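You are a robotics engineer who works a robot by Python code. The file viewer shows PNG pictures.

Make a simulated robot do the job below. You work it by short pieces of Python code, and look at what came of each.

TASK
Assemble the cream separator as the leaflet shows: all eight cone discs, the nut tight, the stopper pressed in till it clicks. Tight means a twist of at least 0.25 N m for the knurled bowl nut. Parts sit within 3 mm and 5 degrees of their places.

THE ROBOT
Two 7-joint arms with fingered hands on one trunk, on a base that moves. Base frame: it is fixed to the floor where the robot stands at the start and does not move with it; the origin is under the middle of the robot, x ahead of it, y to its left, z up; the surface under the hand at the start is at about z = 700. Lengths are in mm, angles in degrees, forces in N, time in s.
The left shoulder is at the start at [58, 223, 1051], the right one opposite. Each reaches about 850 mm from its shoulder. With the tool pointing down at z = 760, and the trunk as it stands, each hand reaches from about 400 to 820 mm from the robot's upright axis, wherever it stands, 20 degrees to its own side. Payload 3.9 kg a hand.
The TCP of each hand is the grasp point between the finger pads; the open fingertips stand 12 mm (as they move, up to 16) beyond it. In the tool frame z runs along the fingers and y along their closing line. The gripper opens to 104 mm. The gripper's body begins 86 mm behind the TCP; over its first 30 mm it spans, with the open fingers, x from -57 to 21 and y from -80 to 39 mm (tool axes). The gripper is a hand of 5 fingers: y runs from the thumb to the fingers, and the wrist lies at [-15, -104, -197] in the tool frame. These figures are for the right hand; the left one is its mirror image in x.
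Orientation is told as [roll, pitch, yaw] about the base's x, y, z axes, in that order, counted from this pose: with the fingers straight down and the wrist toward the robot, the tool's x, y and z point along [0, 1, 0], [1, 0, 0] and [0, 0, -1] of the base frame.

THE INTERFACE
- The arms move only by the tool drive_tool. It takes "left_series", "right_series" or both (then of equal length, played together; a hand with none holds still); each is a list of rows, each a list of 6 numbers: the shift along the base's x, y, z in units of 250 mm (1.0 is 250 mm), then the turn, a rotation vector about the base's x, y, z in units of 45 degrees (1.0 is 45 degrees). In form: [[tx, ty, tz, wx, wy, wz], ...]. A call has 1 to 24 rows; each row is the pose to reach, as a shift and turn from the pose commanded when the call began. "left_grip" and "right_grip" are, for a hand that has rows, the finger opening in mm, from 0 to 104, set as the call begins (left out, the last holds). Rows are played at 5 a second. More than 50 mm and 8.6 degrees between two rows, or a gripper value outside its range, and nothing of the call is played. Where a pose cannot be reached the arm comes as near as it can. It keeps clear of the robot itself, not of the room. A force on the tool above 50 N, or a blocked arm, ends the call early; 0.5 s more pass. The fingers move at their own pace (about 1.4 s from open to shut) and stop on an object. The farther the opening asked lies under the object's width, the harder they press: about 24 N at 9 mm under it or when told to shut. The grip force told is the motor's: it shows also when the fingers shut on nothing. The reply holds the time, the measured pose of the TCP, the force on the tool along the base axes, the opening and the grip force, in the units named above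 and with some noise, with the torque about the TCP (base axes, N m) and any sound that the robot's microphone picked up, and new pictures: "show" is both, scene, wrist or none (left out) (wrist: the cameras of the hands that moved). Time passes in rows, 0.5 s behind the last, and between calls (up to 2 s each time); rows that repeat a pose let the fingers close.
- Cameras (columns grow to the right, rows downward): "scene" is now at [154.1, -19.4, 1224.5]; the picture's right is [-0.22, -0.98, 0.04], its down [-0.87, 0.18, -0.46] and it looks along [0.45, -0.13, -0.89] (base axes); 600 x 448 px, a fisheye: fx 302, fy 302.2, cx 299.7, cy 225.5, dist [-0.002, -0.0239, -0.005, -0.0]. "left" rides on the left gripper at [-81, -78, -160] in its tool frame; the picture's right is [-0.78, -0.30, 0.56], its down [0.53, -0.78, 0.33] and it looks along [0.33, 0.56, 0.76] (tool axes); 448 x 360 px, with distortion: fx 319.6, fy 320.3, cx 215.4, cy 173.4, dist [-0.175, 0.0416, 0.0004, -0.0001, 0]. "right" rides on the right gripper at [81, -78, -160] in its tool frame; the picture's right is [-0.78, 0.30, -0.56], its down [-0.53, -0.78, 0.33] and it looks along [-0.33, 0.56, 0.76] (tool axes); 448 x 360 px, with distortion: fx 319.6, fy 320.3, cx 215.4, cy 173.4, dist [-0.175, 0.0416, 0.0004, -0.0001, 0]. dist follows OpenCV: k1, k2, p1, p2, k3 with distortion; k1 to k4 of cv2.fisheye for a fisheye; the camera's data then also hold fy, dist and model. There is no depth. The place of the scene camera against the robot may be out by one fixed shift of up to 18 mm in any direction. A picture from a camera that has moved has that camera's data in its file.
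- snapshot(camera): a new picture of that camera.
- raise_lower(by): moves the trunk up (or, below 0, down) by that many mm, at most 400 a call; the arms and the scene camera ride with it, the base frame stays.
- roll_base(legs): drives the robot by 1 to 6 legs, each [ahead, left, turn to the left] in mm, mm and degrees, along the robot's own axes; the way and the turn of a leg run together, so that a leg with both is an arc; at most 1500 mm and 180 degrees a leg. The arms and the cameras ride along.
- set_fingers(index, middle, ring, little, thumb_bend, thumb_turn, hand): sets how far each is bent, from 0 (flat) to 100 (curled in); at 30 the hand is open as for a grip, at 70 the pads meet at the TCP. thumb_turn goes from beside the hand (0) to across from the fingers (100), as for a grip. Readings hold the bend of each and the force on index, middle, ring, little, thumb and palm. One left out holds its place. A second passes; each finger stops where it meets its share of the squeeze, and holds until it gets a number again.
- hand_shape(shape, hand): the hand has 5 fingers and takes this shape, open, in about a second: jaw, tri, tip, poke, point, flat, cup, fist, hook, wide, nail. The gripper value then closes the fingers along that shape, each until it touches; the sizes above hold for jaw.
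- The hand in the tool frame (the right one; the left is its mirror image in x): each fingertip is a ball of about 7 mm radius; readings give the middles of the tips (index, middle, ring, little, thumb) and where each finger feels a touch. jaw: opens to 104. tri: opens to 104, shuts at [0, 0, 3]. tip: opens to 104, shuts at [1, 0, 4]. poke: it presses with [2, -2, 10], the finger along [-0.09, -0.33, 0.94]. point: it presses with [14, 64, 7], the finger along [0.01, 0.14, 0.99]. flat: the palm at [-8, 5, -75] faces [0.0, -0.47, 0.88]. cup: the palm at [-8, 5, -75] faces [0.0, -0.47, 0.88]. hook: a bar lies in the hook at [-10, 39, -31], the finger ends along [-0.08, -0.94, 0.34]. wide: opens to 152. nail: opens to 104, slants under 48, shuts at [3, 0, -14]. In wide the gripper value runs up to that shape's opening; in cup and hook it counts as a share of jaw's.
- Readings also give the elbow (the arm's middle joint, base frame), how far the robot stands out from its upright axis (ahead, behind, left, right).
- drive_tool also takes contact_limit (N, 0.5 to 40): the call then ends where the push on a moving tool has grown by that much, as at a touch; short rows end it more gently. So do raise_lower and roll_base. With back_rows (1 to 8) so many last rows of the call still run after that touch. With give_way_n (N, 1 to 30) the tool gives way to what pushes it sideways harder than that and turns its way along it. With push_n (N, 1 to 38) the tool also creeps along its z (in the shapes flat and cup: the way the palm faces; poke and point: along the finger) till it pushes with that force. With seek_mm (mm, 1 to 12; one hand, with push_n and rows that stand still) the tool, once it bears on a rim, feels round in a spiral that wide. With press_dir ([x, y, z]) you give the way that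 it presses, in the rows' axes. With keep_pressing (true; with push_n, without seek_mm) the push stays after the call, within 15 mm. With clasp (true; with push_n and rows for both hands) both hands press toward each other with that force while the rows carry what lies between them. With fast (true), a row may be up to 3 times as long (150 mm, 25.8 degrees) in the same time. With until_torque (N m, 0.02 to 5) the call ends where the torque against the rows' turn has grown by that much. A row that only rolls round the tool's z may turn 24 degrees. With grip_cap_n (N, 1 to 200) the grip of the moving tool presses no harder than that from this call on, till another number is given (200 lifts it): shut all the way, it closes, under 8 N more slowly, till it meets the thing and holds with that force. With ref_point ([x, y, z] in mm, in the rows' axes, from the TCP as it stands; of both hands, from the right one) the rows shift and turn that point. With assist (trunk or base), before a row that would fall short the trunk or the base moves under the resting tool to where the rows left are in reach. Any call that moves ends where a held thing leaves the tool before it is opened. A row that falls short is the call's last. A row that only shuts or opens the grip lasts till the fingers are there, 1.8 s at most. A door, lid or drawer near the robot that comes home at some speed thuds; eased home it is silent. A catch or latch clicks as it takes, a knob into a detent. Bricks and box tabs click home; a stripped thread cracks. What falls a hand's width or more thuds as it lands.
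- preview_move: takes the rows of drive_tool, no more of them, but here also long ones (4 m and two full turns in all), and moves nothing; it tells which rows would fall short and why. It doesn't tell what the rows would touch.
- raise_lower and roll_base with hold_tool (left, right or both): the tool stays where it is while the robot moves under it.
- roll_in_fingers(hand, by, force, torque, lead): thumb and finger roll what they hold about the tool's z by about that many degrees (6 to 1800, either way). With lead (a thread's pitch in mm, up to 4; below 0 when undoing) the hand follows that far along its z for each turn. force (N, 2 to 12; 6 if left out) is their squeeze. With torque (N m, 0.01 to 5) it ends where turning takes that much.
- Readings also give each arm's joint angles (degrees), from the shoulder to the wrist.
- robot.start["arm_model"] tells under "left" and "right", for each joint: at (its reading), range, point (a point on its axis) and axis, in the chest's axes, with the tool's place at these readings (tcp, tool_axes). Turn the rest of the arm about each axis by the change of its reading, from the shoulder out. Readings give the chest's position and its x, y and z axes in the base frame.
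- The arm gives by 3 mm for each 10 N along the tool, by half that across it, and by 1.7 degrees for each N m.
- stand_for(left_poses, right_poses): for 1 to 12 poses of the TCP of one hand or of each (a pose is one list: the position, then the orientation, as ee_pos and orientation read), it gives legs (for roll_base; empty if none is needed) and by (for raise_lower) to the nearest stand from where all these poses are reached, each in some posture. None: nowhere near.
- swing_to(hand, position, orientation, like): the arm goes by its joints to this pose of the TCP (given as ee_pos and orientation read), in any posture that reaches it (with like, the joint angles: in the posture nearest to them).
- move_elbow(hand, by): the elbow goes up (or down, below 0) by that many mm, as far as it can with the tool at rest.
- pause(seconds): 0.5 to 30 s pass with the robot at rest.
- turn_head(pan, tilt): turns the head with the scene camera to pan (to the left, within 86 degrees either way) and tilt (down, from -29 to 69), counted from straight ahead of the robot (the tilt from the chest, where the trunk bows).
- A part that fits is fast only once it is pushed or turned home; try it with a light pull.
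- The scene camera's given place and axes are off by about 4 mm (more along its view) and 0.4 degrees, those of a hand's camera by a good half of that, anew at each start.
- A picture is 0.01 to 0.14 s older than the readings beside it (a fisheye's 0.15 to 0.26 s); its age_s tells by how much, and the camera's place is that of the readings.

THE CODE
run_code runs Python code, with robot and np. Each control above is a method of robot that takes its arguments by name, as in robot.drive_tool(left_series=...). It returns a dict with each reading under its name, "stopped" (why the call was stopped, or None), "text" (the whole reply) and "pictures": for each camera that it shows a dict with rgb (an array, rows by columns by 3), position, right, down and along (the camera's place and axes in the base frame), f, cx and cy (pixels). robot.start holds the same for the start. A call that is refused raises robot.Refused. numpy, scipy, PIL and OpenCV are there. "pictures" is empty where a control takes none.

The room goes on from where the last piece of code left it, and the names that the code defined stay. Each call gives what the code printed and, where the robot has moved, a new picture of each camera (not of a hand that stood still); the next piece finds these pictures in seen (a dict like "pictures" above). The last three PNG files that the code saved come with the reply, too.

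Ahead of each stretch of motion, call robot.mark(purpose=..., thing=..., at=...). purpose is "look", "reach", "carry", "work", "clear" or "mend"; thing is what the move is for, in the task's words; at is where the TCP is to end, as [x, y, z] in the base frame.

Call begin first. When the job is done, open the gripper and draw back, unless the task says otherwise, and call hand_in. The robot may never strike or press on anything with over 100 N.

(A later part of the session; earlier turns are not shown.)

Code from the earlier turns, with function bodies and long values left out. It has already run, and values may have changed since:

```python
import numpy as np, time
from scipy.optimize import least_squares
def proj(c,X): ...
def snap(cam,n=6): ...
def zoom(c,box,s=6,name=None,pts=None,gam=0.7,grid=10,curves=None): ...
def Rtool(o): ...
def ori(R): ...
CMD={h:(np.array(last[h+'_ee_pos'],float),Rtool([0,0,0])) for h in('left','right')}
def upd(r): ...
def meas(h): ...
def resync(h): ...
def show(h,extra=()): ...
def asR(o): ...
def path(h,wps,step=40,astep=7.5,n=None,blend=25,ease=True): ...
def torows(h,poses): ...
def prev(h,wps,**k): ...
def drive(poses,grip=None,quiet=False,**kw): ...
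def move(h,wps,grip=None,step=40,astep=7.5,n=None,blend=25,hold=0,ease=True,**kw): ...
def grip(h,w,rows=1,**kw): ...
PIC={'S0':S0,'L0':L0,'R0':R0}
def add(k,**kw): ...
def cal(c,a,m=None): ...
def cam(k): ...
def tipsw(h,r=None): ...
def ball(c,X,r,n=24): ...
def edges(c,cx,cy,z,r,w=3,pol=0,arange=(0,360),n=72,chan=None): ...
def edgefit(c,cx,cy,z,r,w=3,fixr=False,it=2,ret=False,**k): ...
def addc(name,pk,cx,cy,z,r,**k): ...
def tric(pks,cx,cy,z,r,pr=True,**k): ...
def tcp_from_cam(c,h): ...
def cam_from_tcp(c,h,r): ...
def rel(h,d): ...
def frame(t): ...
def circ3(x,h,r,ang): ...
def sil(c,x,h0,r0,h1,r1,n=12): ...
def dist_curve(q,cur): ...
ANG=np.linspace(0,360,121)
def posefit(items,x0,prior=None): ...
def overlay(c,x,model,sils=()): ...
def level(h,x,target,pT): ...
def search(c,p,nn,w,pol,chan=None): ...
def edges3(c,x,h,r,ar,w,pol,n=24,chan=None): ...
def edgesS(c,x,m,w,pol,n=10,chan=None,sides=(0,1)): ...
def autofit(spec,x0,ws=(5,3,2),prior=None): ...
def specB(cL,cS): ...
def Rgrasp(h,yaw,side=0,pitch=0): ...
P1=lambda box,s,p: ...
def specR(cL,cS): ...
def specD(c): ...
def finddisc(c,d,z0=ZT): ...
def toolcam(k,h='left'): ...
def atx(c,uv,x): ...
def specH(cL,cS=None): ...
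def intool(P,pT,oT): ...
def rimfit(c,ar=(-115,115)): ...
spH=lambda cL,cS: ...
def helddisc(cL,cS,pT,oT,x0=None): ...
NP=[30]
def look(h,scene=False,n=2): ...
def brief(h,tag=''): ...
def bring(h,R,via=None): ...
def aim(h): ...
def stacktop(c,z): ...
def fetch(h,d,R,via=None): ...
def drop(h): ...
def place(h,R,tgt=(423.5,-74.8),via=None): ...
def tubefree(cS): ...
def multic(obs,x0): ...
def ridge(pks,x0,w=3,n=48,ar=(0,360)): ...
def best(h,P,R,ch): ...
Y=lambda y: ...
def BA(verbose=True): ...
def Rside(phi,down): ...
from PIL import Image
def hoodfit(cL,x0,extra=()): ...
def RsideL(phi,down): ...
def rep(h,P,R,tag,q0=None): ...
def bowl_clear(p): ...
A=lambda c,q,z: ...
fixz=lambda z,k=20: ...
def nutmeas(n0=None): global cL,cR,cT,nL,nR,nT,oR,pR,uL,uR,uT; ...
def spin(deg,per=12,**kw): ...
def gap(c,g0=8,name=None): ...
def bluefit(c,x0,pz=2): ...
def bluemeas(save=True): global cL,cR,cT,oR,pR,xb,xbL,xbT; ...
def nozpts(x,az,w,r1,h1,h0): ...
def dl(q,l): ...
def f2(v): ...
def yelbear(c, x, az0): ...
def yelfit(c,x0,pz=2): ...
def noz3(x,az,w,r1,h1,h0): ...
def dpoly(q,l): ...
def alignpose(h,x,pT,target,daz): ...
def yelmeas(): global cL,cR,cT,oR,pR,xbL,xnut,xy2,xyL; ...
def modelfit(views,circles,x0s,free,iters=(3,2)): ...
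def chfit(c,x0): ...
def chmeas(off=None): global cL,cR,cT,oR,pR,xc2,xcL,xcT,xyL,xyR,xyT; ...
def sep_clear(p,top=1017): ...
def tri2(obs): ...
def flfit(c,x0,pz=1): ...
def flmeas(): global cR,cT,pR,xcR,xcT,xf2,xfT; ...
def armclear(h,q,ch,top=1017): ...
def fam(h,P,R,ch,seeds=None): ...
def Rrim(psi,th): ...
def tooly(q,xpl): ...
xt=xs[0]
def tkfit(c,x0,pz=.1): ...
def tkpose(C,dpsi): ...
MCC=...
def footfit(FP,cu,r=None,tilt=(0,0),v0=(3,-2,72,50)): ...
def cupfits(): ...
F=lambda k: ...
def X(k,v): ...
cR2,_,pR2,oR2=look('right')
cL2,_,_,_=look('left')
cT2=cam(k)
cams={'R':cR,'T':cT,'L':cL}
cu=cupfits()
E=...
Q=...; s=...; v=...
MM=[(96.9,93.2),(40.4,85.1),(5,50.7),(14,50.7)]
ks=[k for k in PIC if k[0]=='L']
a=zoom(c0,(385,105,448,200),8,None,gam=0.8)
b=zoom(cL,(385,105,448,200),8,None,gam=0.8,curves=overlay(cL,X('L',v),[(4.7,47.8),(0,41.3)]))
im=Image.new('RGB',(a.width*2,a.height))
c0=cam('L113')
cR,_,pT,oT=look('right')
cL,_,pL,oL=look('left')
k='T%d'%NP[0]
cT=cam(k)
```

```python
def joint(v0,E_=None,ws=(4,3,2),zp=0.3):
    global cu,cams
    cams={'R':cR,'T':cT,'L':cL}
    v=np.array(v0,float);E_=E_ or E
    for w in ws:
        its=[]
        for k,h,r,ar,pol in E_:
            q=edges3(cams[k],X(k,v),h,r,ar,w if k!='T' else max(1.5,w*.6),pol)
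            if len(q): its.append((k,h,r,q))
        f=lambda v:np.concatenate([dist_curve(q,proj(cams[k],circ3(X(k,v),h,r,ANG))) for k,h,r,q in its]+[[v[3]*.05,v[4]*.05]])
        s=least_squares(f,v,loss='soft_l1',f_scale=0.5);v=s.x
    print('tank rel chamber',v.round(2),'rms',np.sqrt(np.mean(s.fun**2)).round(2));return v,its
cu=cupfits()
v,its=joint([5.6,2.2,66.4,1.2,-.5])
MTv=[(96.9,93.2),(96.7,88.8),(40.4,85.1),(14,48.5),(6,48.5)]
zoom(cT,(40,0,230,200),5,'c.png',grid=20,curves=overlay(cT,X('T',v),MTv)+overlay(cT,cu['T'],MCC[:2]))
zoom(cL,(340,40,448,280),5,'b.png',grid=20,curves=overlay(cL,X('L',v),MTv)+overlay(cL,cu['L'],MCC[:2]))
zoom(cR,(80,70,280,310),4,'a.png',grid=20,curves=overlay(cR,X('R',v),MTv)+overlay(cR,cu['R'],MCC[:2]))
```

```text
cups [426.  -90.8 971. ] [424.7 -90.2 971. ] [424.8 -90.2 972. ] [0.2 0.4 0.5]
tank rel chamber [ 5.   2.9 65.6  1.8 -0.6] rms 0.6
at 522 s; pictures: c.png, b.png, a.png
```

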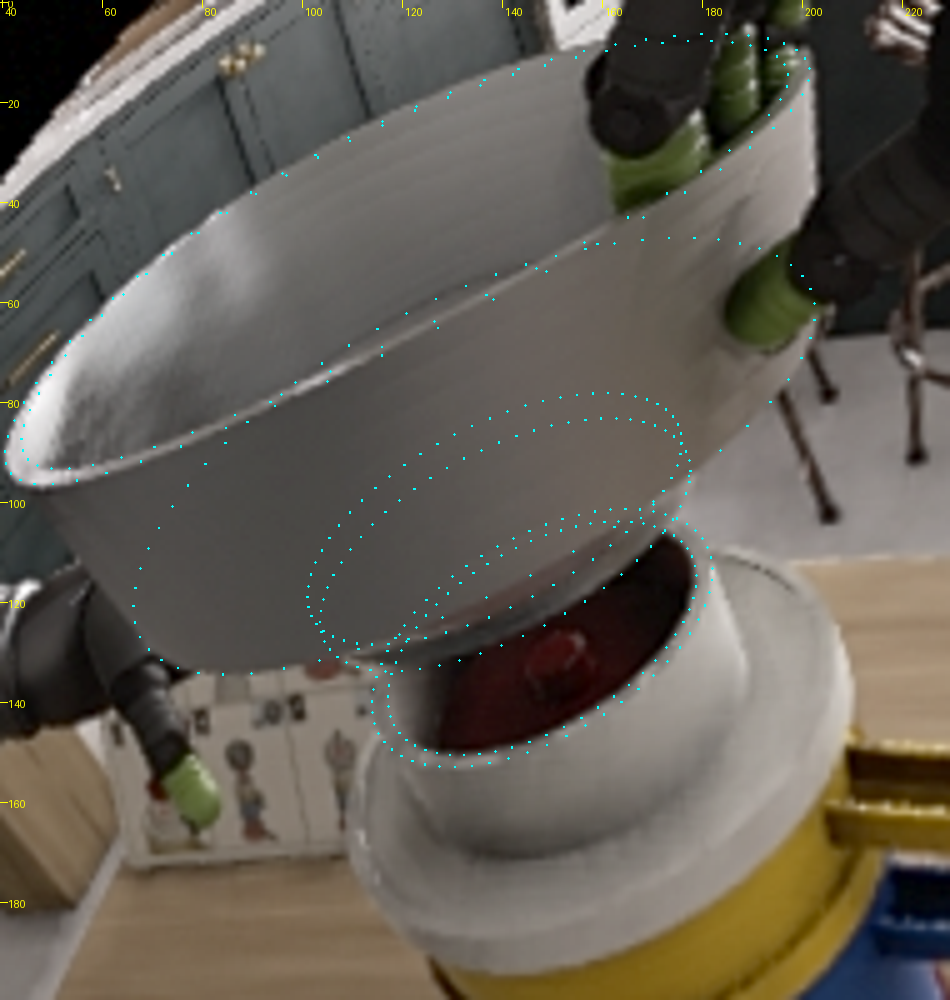

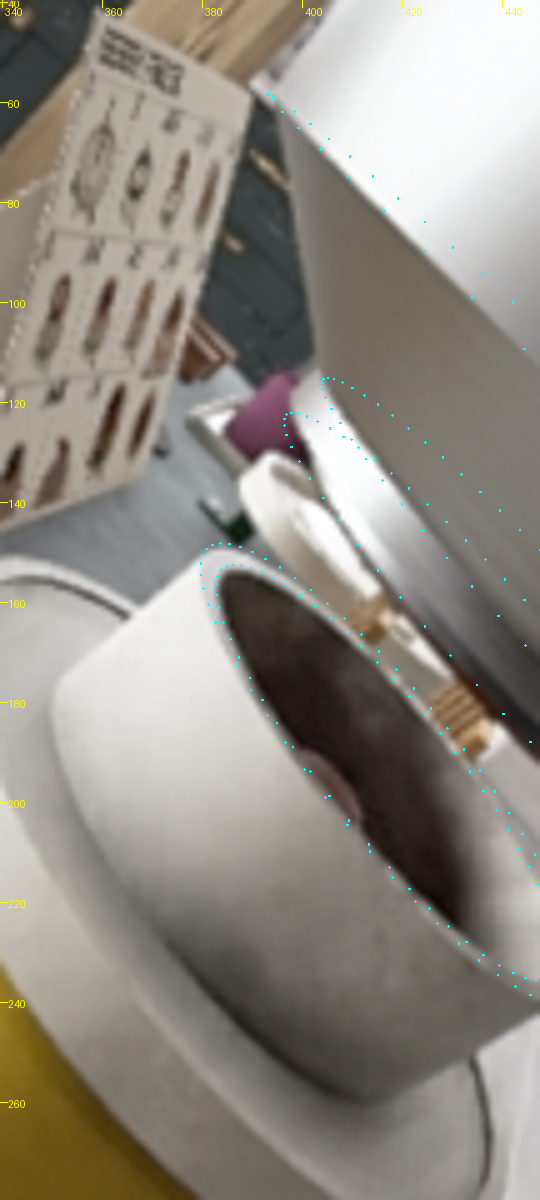

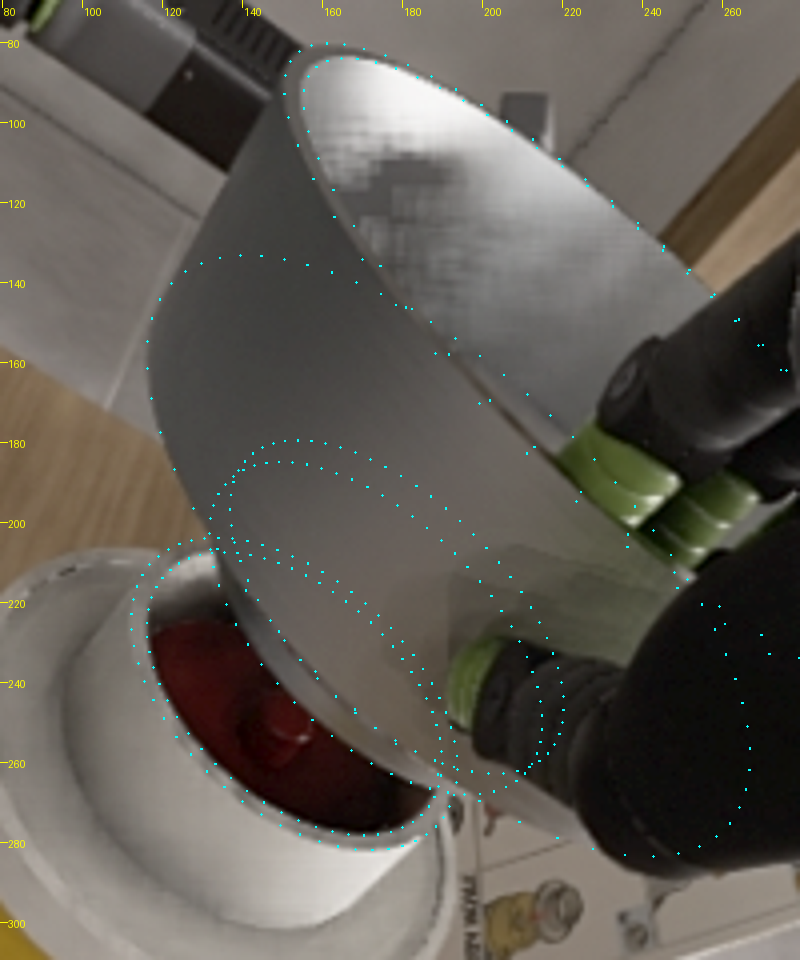

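```python
xT=X('R',v);xT[3:5]*=0.7
tgt=np.r_[cu['R'][:2]+[0,0.8],xT[2]-15]
P,R=alignpose('right',xT,pT,tgt,0);print(P,ori(R))
robot.mark(purpose='carry',thing='tank',at=list(P+[0,0,-12]))
r=move('right',[(P,R)],n=4,quiet=True,contact_limit=4);brief('right','lowered');print(r['stopped'])
def shots():
    global cR,cL,cT,pT,oT
    cR,_,pT,oT=look('right');cL,_,pL,oL=look('left')
    NP[0]+=1;k='T%d'%NP[0];PIC[k]=snap('scene',2);cT=cam(k)
shots();print(pT,oT)
cu=cupfits()
v,its=joint([0,.8,50.6,.5,0])
zoom(cT,(90,70,220,180),8,'c.png',grid=20)
zoom(cL,(340,90,448,270),6,'b.png',grid=20)
zoom(cR,(90,160,240,300),6,'a.png',grid=20)
```

```text
[ 407.2 -178.8 1093.6] [ -1.5 -32.5  90.8]
lowered t 524.2 [405.5, -178.3, 1096.1] F [-0.4, 0.5, -3.3] w 0.0 ff [14.6, 4.1, 2.4, 1.4, 22.4, 0.0]  
None
[ 405.8 -177.8 1095.2] [ -1.8 -32.5  91.4]
cups [426.1 -88.5 971. ] [424.6 -90.3 971. ] [424.6 -90.2 972. ] [0.5 0.4 0.5]
tank rel chamber [-0.6  0.3 52.3  0.4 -0.1] rms 0.76
at 525 s; pictures: scene, right, c.png, b.png, a.png
```

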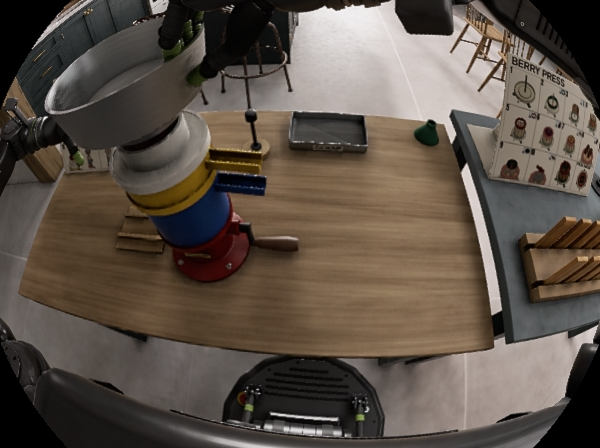

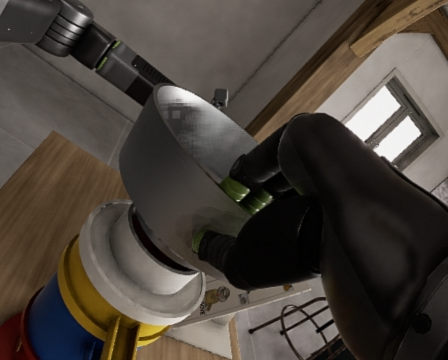

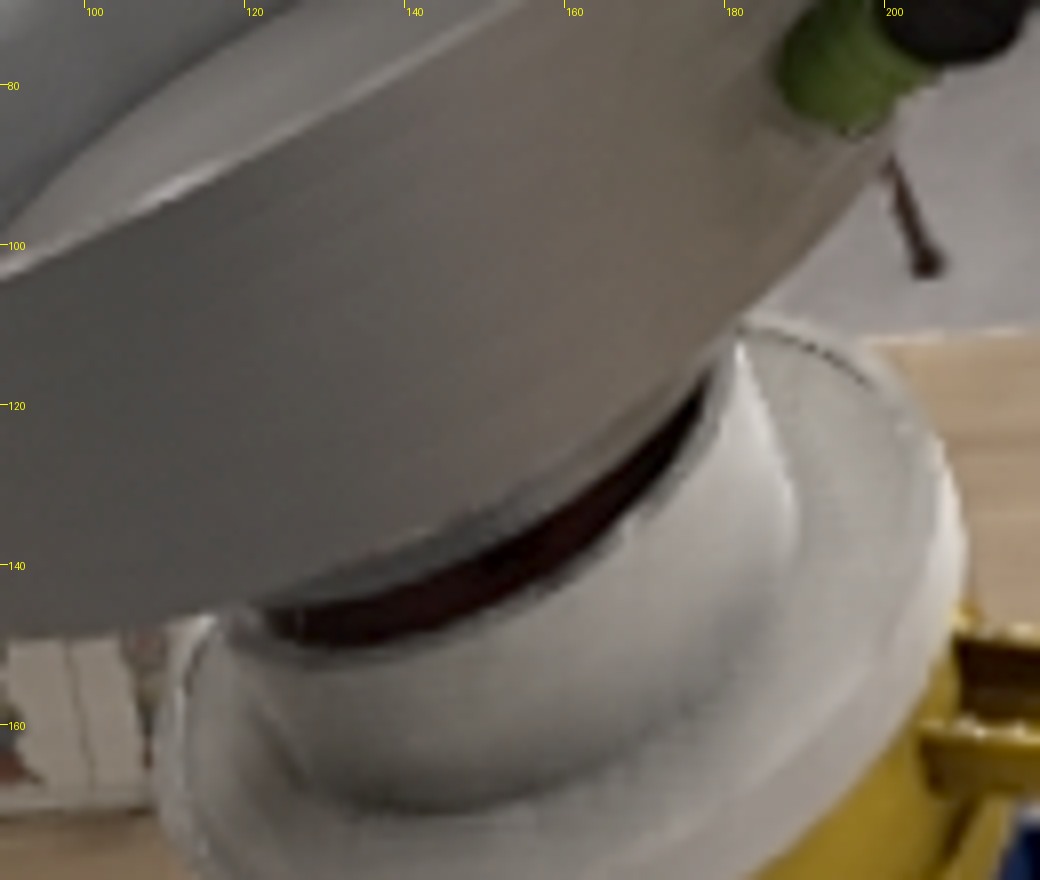

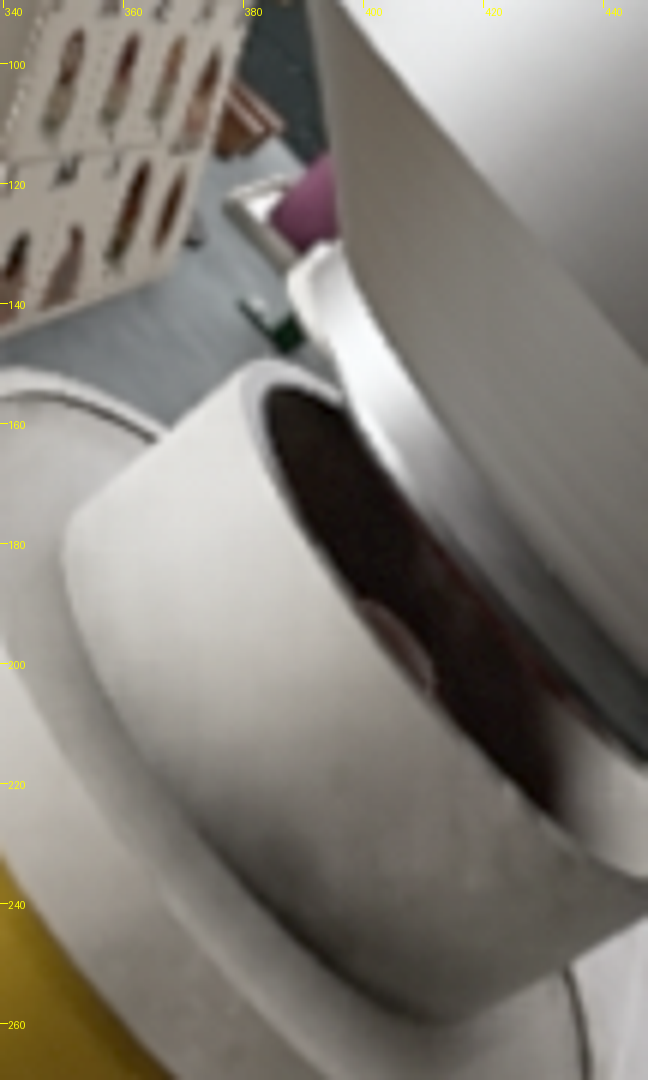

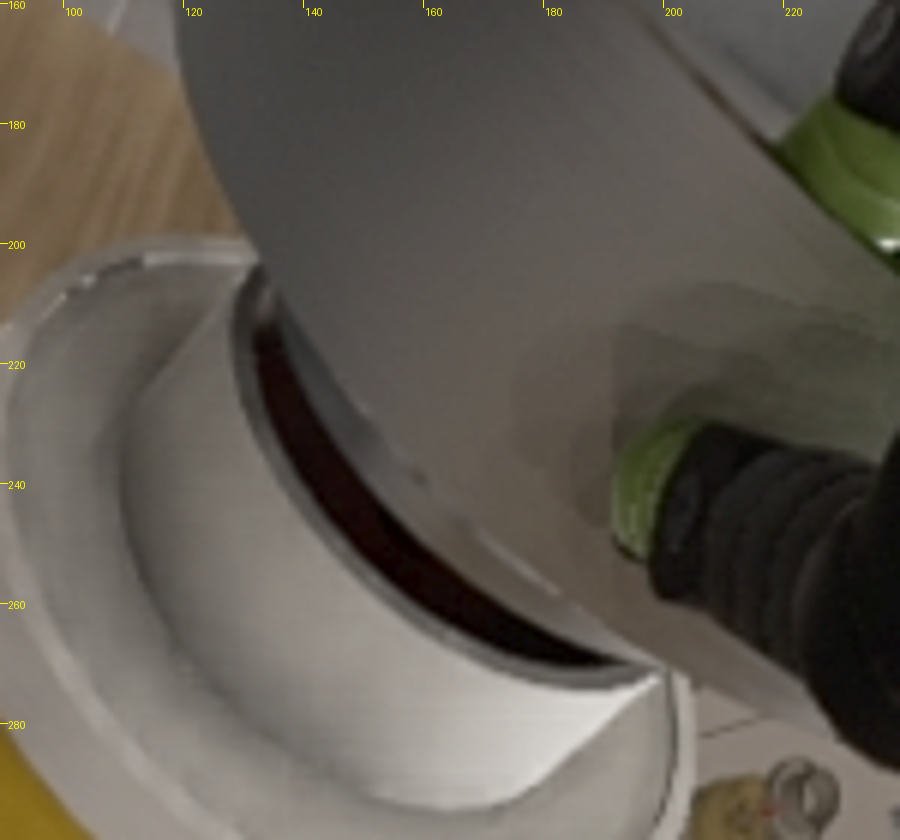

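```python
def px(z,box,s): return [(u/s+box[0]-.5,w/s+box[1]-.5) for u,w in z]
FP={'T':px([(262,604),(300,606),(350,600),(400,589),(450,571),(500,548),(550,518),(600,480),(650,435),(690,391)],(90,70),8),
    'L':px([(343,400),(362,440),(390,483),(430,535),(480,594),(530,652),(580,704),(630,749)],(340,90),6),
    'R':px([(283,340),(300,385),(330,437),(370,490),(420,545),(480,596),(540,633),(590,653)],(90,160),6)}
# cup rim edges picked by hand (inner edge of rim)
CP={'T':px([(280,632),(330,645),(380,643),(430,633),(480,614),(530,586),(580,550),(630,503),(670,456),(700,408)],(90,70),8),
    'L':px([(264,410),(275,388),(310,390),(272,450),(300,510),(340,575),(440,705),(490,760),(540,808)],(340,90),6),
    'R':px([(256,330),(262,375),(285,435),(320,495),(370,557),(430,610),(490,646),(550,665),(600,667)],(90,160),6)}
cams={'R':cR,'T':cT,'L':cL}
for k in 'RTL':
    c=cams[k]
    f=lambda x:np.r_[dist_curve(np.array(CP[k]),proj(c,circ3(np.r_[x,0,0],44.5,42,ANG))),(x[2]-cu[k][2])*2,(x[:2]-cu[k][:2])*.05]
    s=least_squares(f,cu[k][:3].copy(),loss='soft_l1',f_scale=.5);print(k,s.x,np.sqrt(np.mean(s.fun**2)));cu[k]=np.r_[s.x,0,0]
for r_ in (None,44,46,48,50):
    ff=footfit(FP,cu,r=r_,v0=(0,0,55,48))
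ff=footfit(FP,cu,v0=(0,0,55,48))
ov=lambda k:overlay(cams[k],cu[k],MCC[:2])+[proj(cams[k],circ3(np.r_[cu[k][:3]+ff[:3],0,0],0,ff[3],ANG[::2]))]
zoom(cT,(90,70,220,180),8,'c.png',grid=20,curves=ov('T'),pts=FP['T']+CP['T'])
zoom(cL,(340,90,448,270),6,'b.png',grid=20,curves=ov('L'),pts=FP['L']+CP['L'])
zoom(cR,(90,160,240,300),6,'a.png',grid=20,curves=ov('R'),pts=FP['R']+CP['R'])
```

```text
R [427.  -87.2 971. ] 0.3505590701366322
T [425.2 -89.  971. ] 0.3680500316129296
L [423.9 -91.2 972. ] 0.2981823078808551
foot rel cup [ 1.3 -1.9 57.8 48.4] rms 0.44
foot rel cup [-0.4 -3.9 56.  50. ] rms 0.66
foot rel cup [ 0.4 -3.  56.8 50. ] rms 0.51
foot rel cup [ 1.2 -2.1 57.7 50. ] rms 0.44
foot rel cup [ 1.8 -1.2 58.4 50. ] rms 0.45
foot rel cup [ 1.3 -1.9 57.8 48.4] rms 0.44
at 525 s; pictures: c.png, b.png, a.png
```

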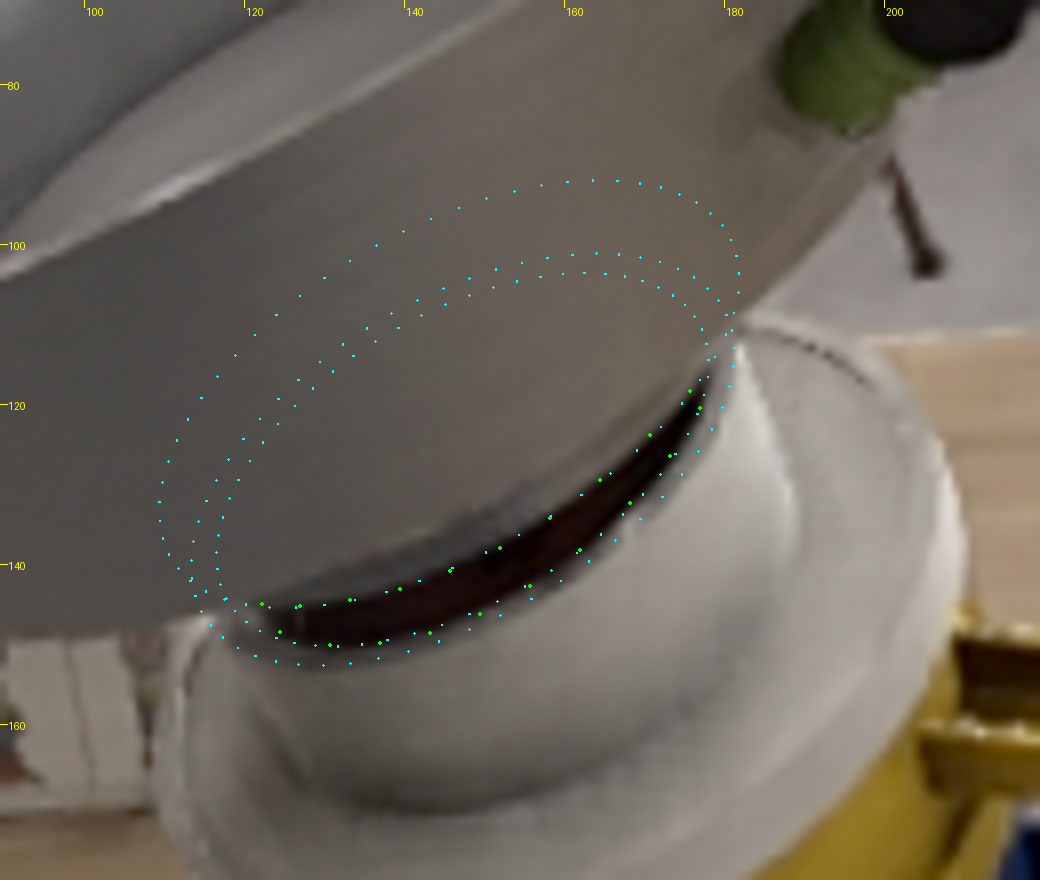

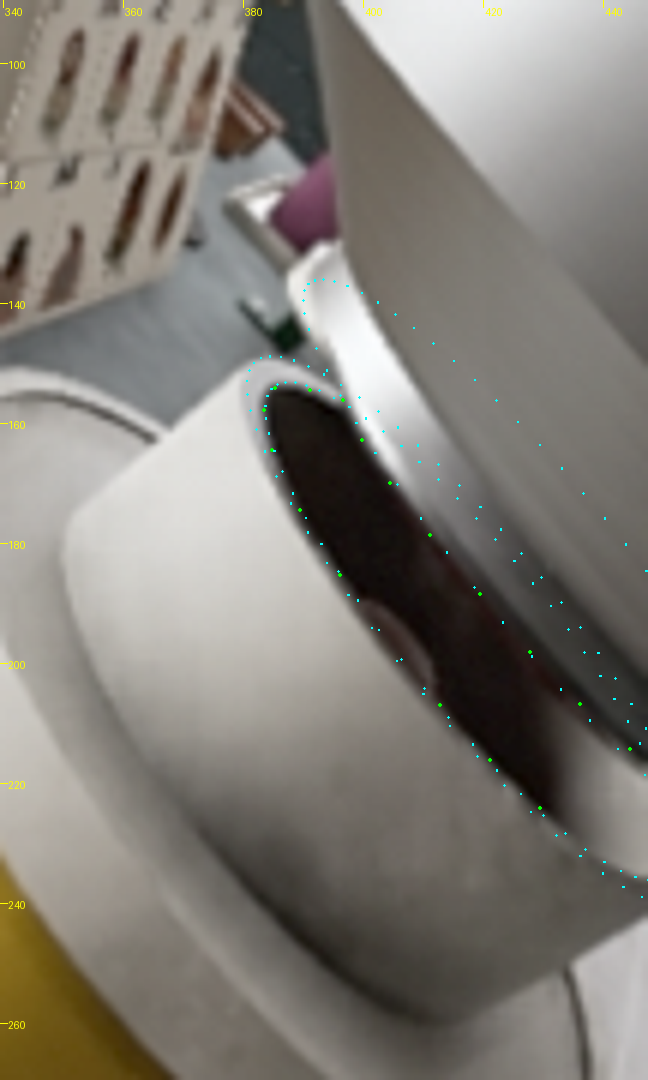

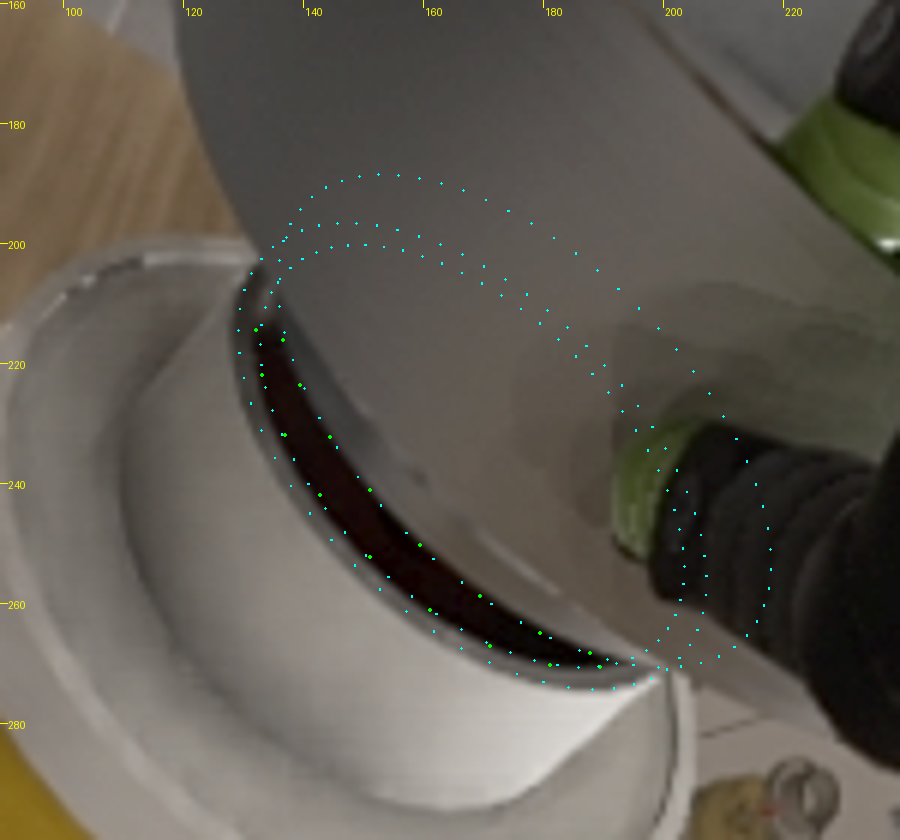

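```python
P0,R0=CMD['right'];print(P0)
robot.mark(purpose='carry',thing='tank',at=list(P0+[0,0.3,-20]))
ps=[(P0+np.array([0,0.3,-d]),R0) for d in (4,7,9.5,11.5,13.5,15.5,17.5,19.5,21.5,23.5)]
r=drive({'right':ps},quiet=True,contact_limit=2.5);brief('right','lowered');print(r['stopped']);print(r['text'][-700:])
shots();print(pT,oT)
cu=cupfits()
v,its=joint([0,0,40,.5,0])
zoom(cT,(90,70,220,180),8,'c.png',grid=20)
zoom(cL,(340,90,448,270),6,'b.png',grid=20)
zoom(cR,(90,160,240,300),6,'a.png',grid=20)
```

```text
[ 407.2 -178.8 1093.6]
lowered t 527.4 [405.8, -177.8, 1077.6] F [-0.4, 0.5, -2.0] w 0.0 ff [13.7, 4.2, 2.3, 2.1, 21.9, 0.0] stopped in row 9 (right hand): the force on the tool changed by as much as was asked; the commanded pose now lies on the row's line, as far along as the tool got 
stopped in row 9 (right hand): the force on the tool changed by as much as was asked; the commanded pose now lies on the row's line, as far along as the tool got
1.8], [-10.6, 0.2, 2.4], [-26.7, 1.3, -1.7], [-46.2, 10.5, -16.1], [-2.3, -3.1, 4.3]]
right_joint angles: [118.6, 27.8, -85.2, 110.9, 120.1, -27.2, -11.6]
right_elbow: [373.0, -668.7, 1148.5]
right joints allow a turn about the tool's z of: [10.0, -170.0]
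trunk travel left (down, up): [-174.0, 217.0]
robot x, y, heading: [34.1, -315.8, 0.0]
stands out: [538.0, 424.0, 644.0, 418.0]
chest position: [53.5, -312.6, 1056.3]
chest axes: [[0.9856, 0.0036, -0.169], [-0.004, 1.0, -0.0021], [0.169, 0.0027, 0.9856]]
head pan, tilt: [6.0, 50.1]
stopped in row 9 (right hand): the force on the tool changed by as much as was asked; the commanded pose now lies on the row's line, as far along as the tool got
[ 406.1 -178.6 1077.3] [ -1.6 -32.6  91.2]
cups [426.2 -90.3 971. ] [425.7 -90.8 971. ] [426.1 -90.2 972.1] [0.6 0.5 0.6]
tank rel chamber [ 0.4  0.3 37.2  0.3 -0.9] rms 0.63
at 528 s; pictures: scene, right, c.png, b.png, a.png
```

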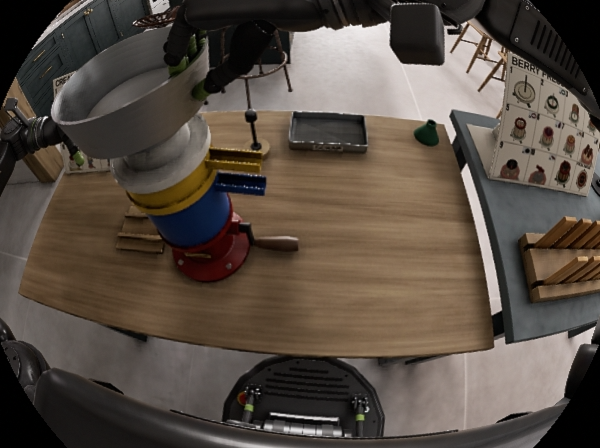

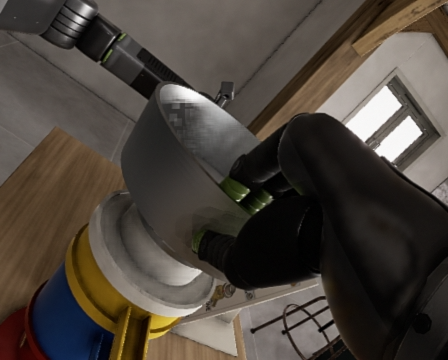

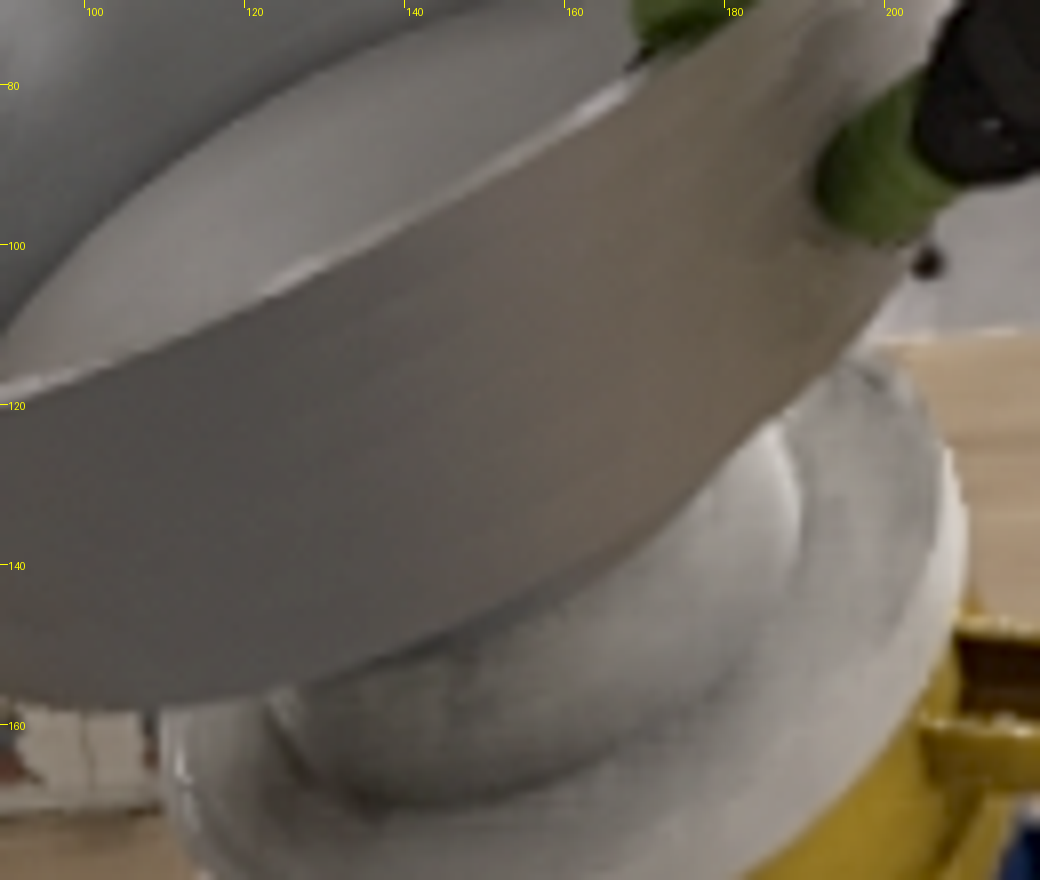

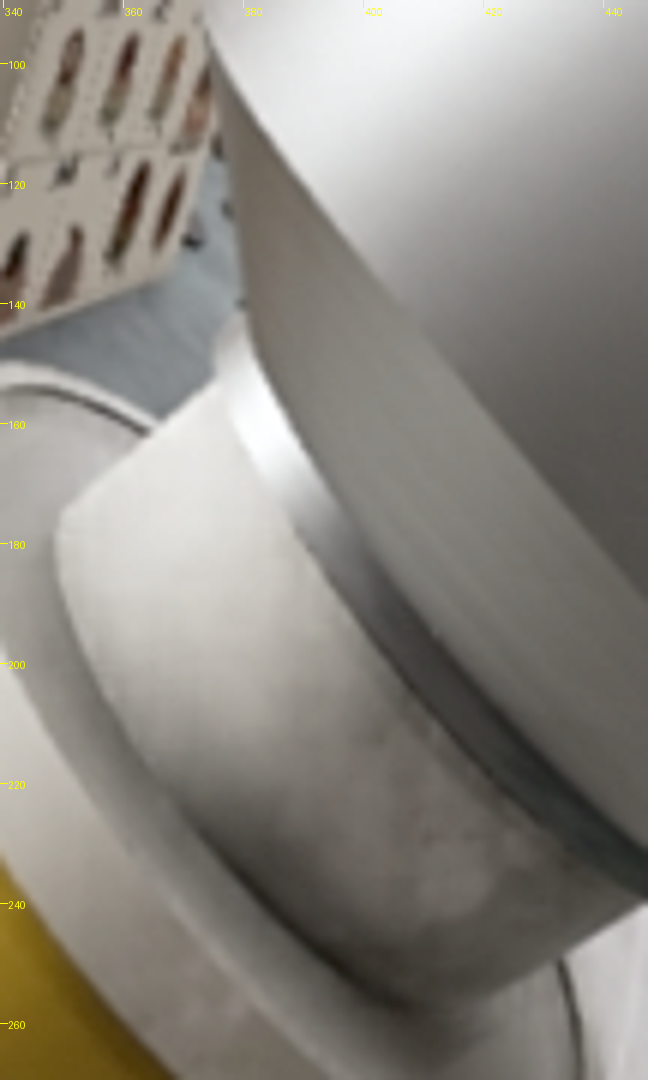

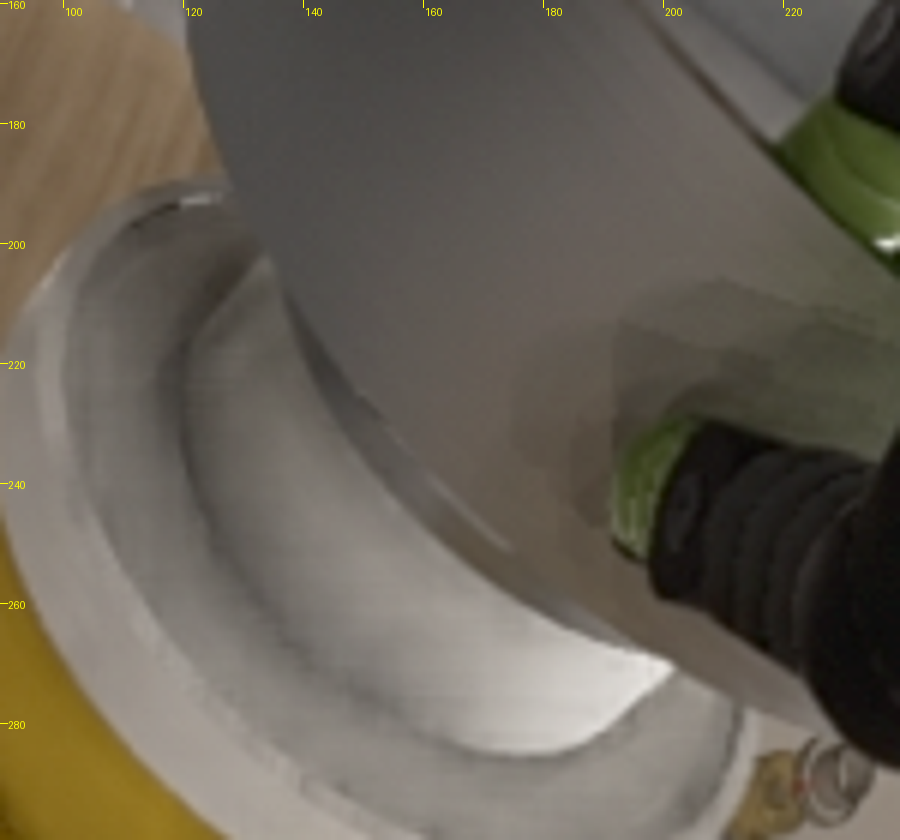

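```python
cams={'R':cR,'T':cT,'L':cL}
FP={'T':px([(385,660),(430,640),(480,619),(530,596),(580,572),(630,545),(680,503),(730,455)],(90,70),8),
    'L':px([(216,380),(240,432),(275,495),(320,560),(370,635),(420,700),(480,765),(550,832),(620,885)],(340,90),6),
    'R':px([(285,310),(300,355),(330,415),(370,475),(420,530),(480,580),(540,620),(600,647)],(90,160),6)}
print(cu)
# chamber from its skirt and the cup's base, in each picture
ov=lambda k,ff:overlay(cams[k],cu[k],MCC+[(17,46.3)])+[proj(cams[k],circ3(np.r_[cu[k][:3]+ff[:3],ff[3:5]],0,49,ANG[::2]))]
def f(v): return np.concatenate([dist_curve(np.array(q,float),proj(cams[k],circ3(np.r_[cu[k][:3]+v[:3],v[3:5]],0,49,ANG))) for k,q in FP.items()]+[v[3:5]*0.2])
s=least_squares(f,np.array([0,0,43,0,0.]),loss='soft_l1',f_scale=.5);ff=s.x;print(ff,np.sqrt(np.mean(s.fun**2)))
zoom(cT,(90,70,220,200),7,'c.png',grid=20,curves=ov('T',ff),pts=FP['T'])
zoom(cL,(310,110,448,310),5,'b.png',grid=20,curves=ov('L',ff),pts=FP['L'])
zoom(cR,(70,160,240,330),6,'a.png',grid=20,curves=ov('R',ff),pts=FP['R'])
print(r['text'][:900])
```

```text
{'R': array([426.2, -90.3, 971. ,  -0. ,   0. ]), 'T': array([425.7, -90.8, 971. ,  -0. ,   0. ]), 'L': array([426.1, -90.2, 972.1,  -0. ,  -0. ])}
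[ 3.  -1.  44.6 -0.9 -1. ] 1.0059679997360167
time: 527.4
left_ee_pos: [482.3, 62.6, 953.1]
left_orientation: [-67.9, 0.2, -19.3]
left_force: [0.6, -0.1, -0.5]
left_wrist_torque: [0.0, -0.03, 0.0]
left_grip_width: 96.0
left_finger_force: 0.1
left_shape: jaw
left_bend: [30.0, 30.0, 30.0, 30.0, 34.0, 97.0]
left_finger forces: [0.0, 0.0, 0.1, 0.0, 0.1, 0.0]
left_fingertips: [[-6.0, 59.0, 2.8], [11.3, 59.6, 4.1], [27.8, 59.5, 1.2], [43.5, 57.2, -18.7], [-0.4, -59.5, -0.1]]
left_joint angles: [64.1, 82.3, -55.2, 79.8, 157.7, -74.5, -10.0]
left_elbow: [144.9, 228.9, 1024.6]
right_ee_pos: [405.8, -177.8, 1077.6]
right_orientation: [-1.7, -32.5, 91.2]
right_force: [-0.4, 0.5, -2.0]
right_wrist_torque: [-0.22, 0.04, 0.05]
right_grip_width: 0.0
right_finger_force: 24.1
right_shape: jaw
right_bend: [70.0, 71.0, 70.0, 67.0, 70.0, 100.0]
right_finger forces: [13.7, 4.2, 2.3, 2.1, 21.9, 0.0]
right_fingertips: [[4.7, 7.8, 3.5], [-10.5, 5.4, 3.4],
at 528 s; pictures: c.png, b.png, a.png
```

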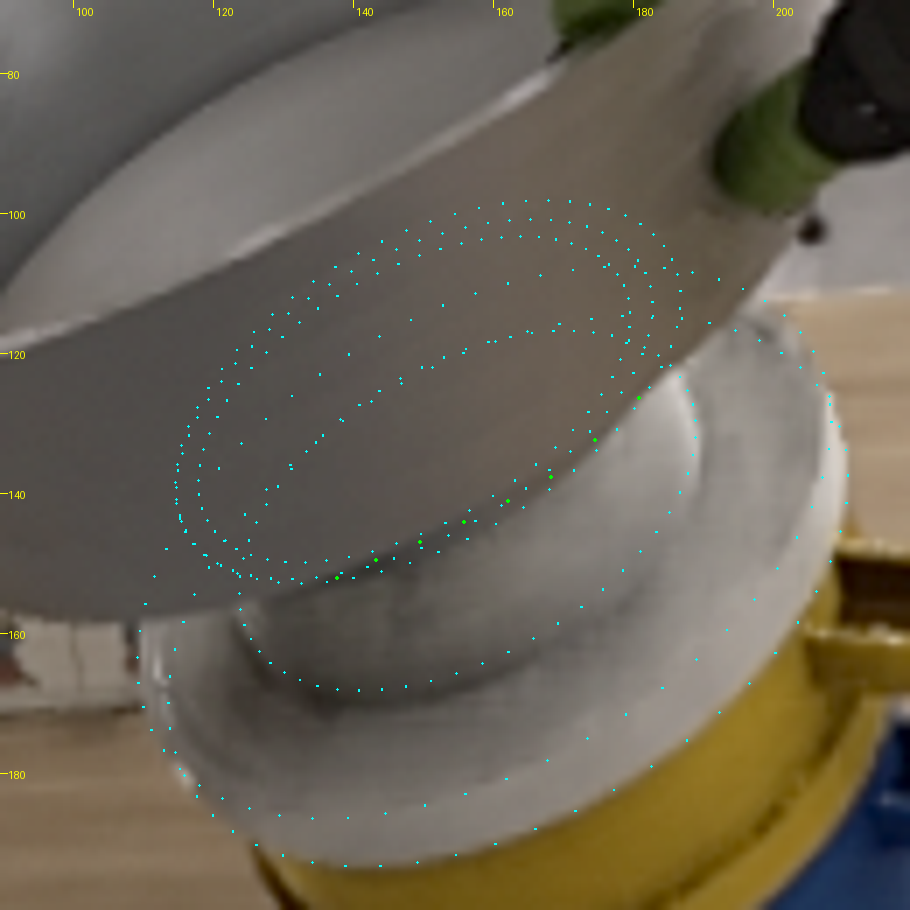

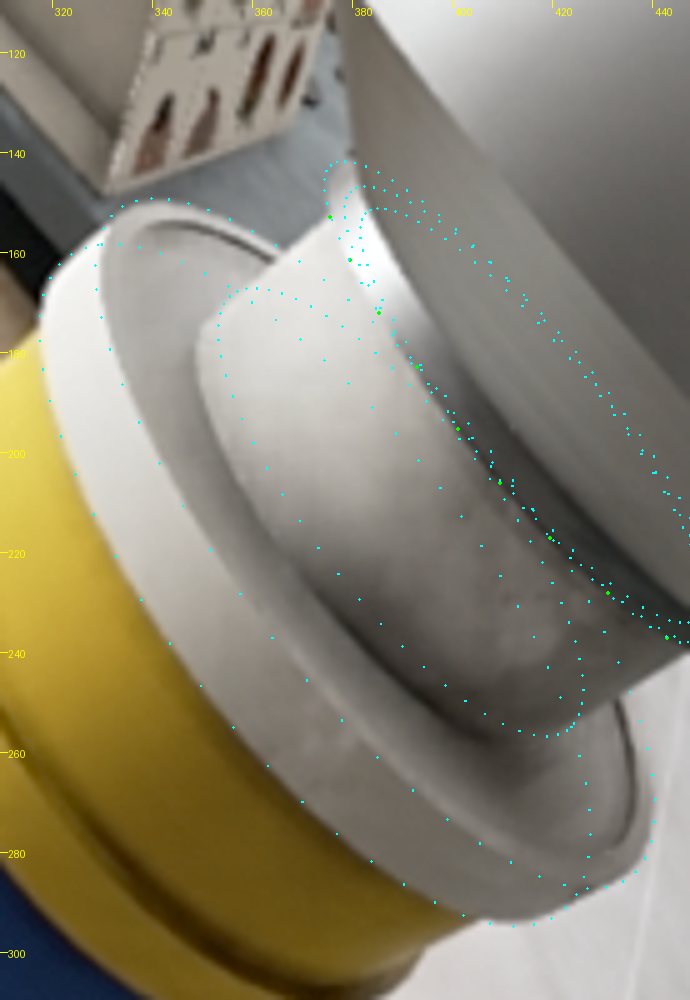

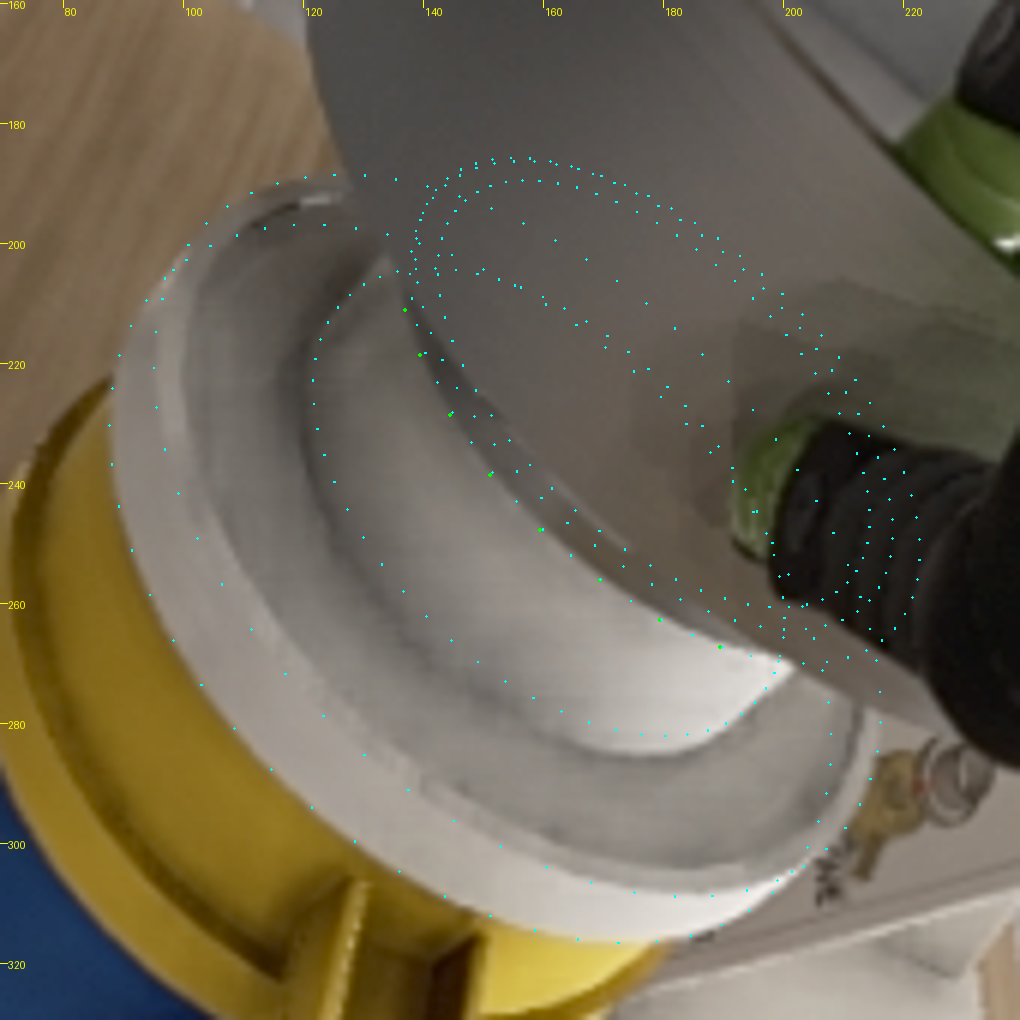

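```python
P0,R0=CMD['right'];print(P0,meas('right')[0])
cL0=cL
robot.mark(purpose='carry',thing='tank',at=list(P0+[-2,0,-6]))
ps=[(P0+np.array(d),R0) for d in ((-1,0,-.5),(-2,0,-1.5),(-2.3,0,-3),(-2.3,0,-4.5),(-2.3,0,-6))]
r=drive({'right':ps},quiet=True,contact_limit=3);brief('right','lowered');print(r['stopped'],r['right_wrist_torque'])
shots();print(pT,oT)
cu=cupfits()
v,its=joint([0,0,35,.5,0])
zoom(cT,(90,70,220,200),7,'c.png',grid=20)
zoom(cL,(340,90,448,270),6,'b.png',grid=20)
zoom(cR,(70,160,240,330),6,'a.png',grid=20)
```

```text
[ 405.8 -177.8 1077.6] [ 405.8 -177.8 1077.6]
lowered t 529.7 [403.6, -179.1, 1077.1] F [0.1, 0.7, -1.6] w 0.0 ff [13.6, 4.8, 2.2, 1.4, 22.2, 0.1] stopped in row 5 (right hand): the force on the tool changed by as much as was asked; the commanded pose now lies on the row's line, as far along as the tool got 
stopped in row 5 (right hand): the force on the tool changed by as much as was asked; the commanded pose now lies on the row's line, as far along as the tool got [-0.18, 0.04, 0.03]
[ 404.2 -178.9 1075.6] [ -1.4 -32.7  90.7]
cups [425.4 -91.5 971. ] [425.7 -90.7 971. ] [426.  -90.2 972. ] [0.5 0.4 0.5]
tank rel chamber [ 0.8  1.1 35.2  0.6 -1.2] rms 0.81
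at 530 s; pictures: scene, c.png, b.png, a.png
```

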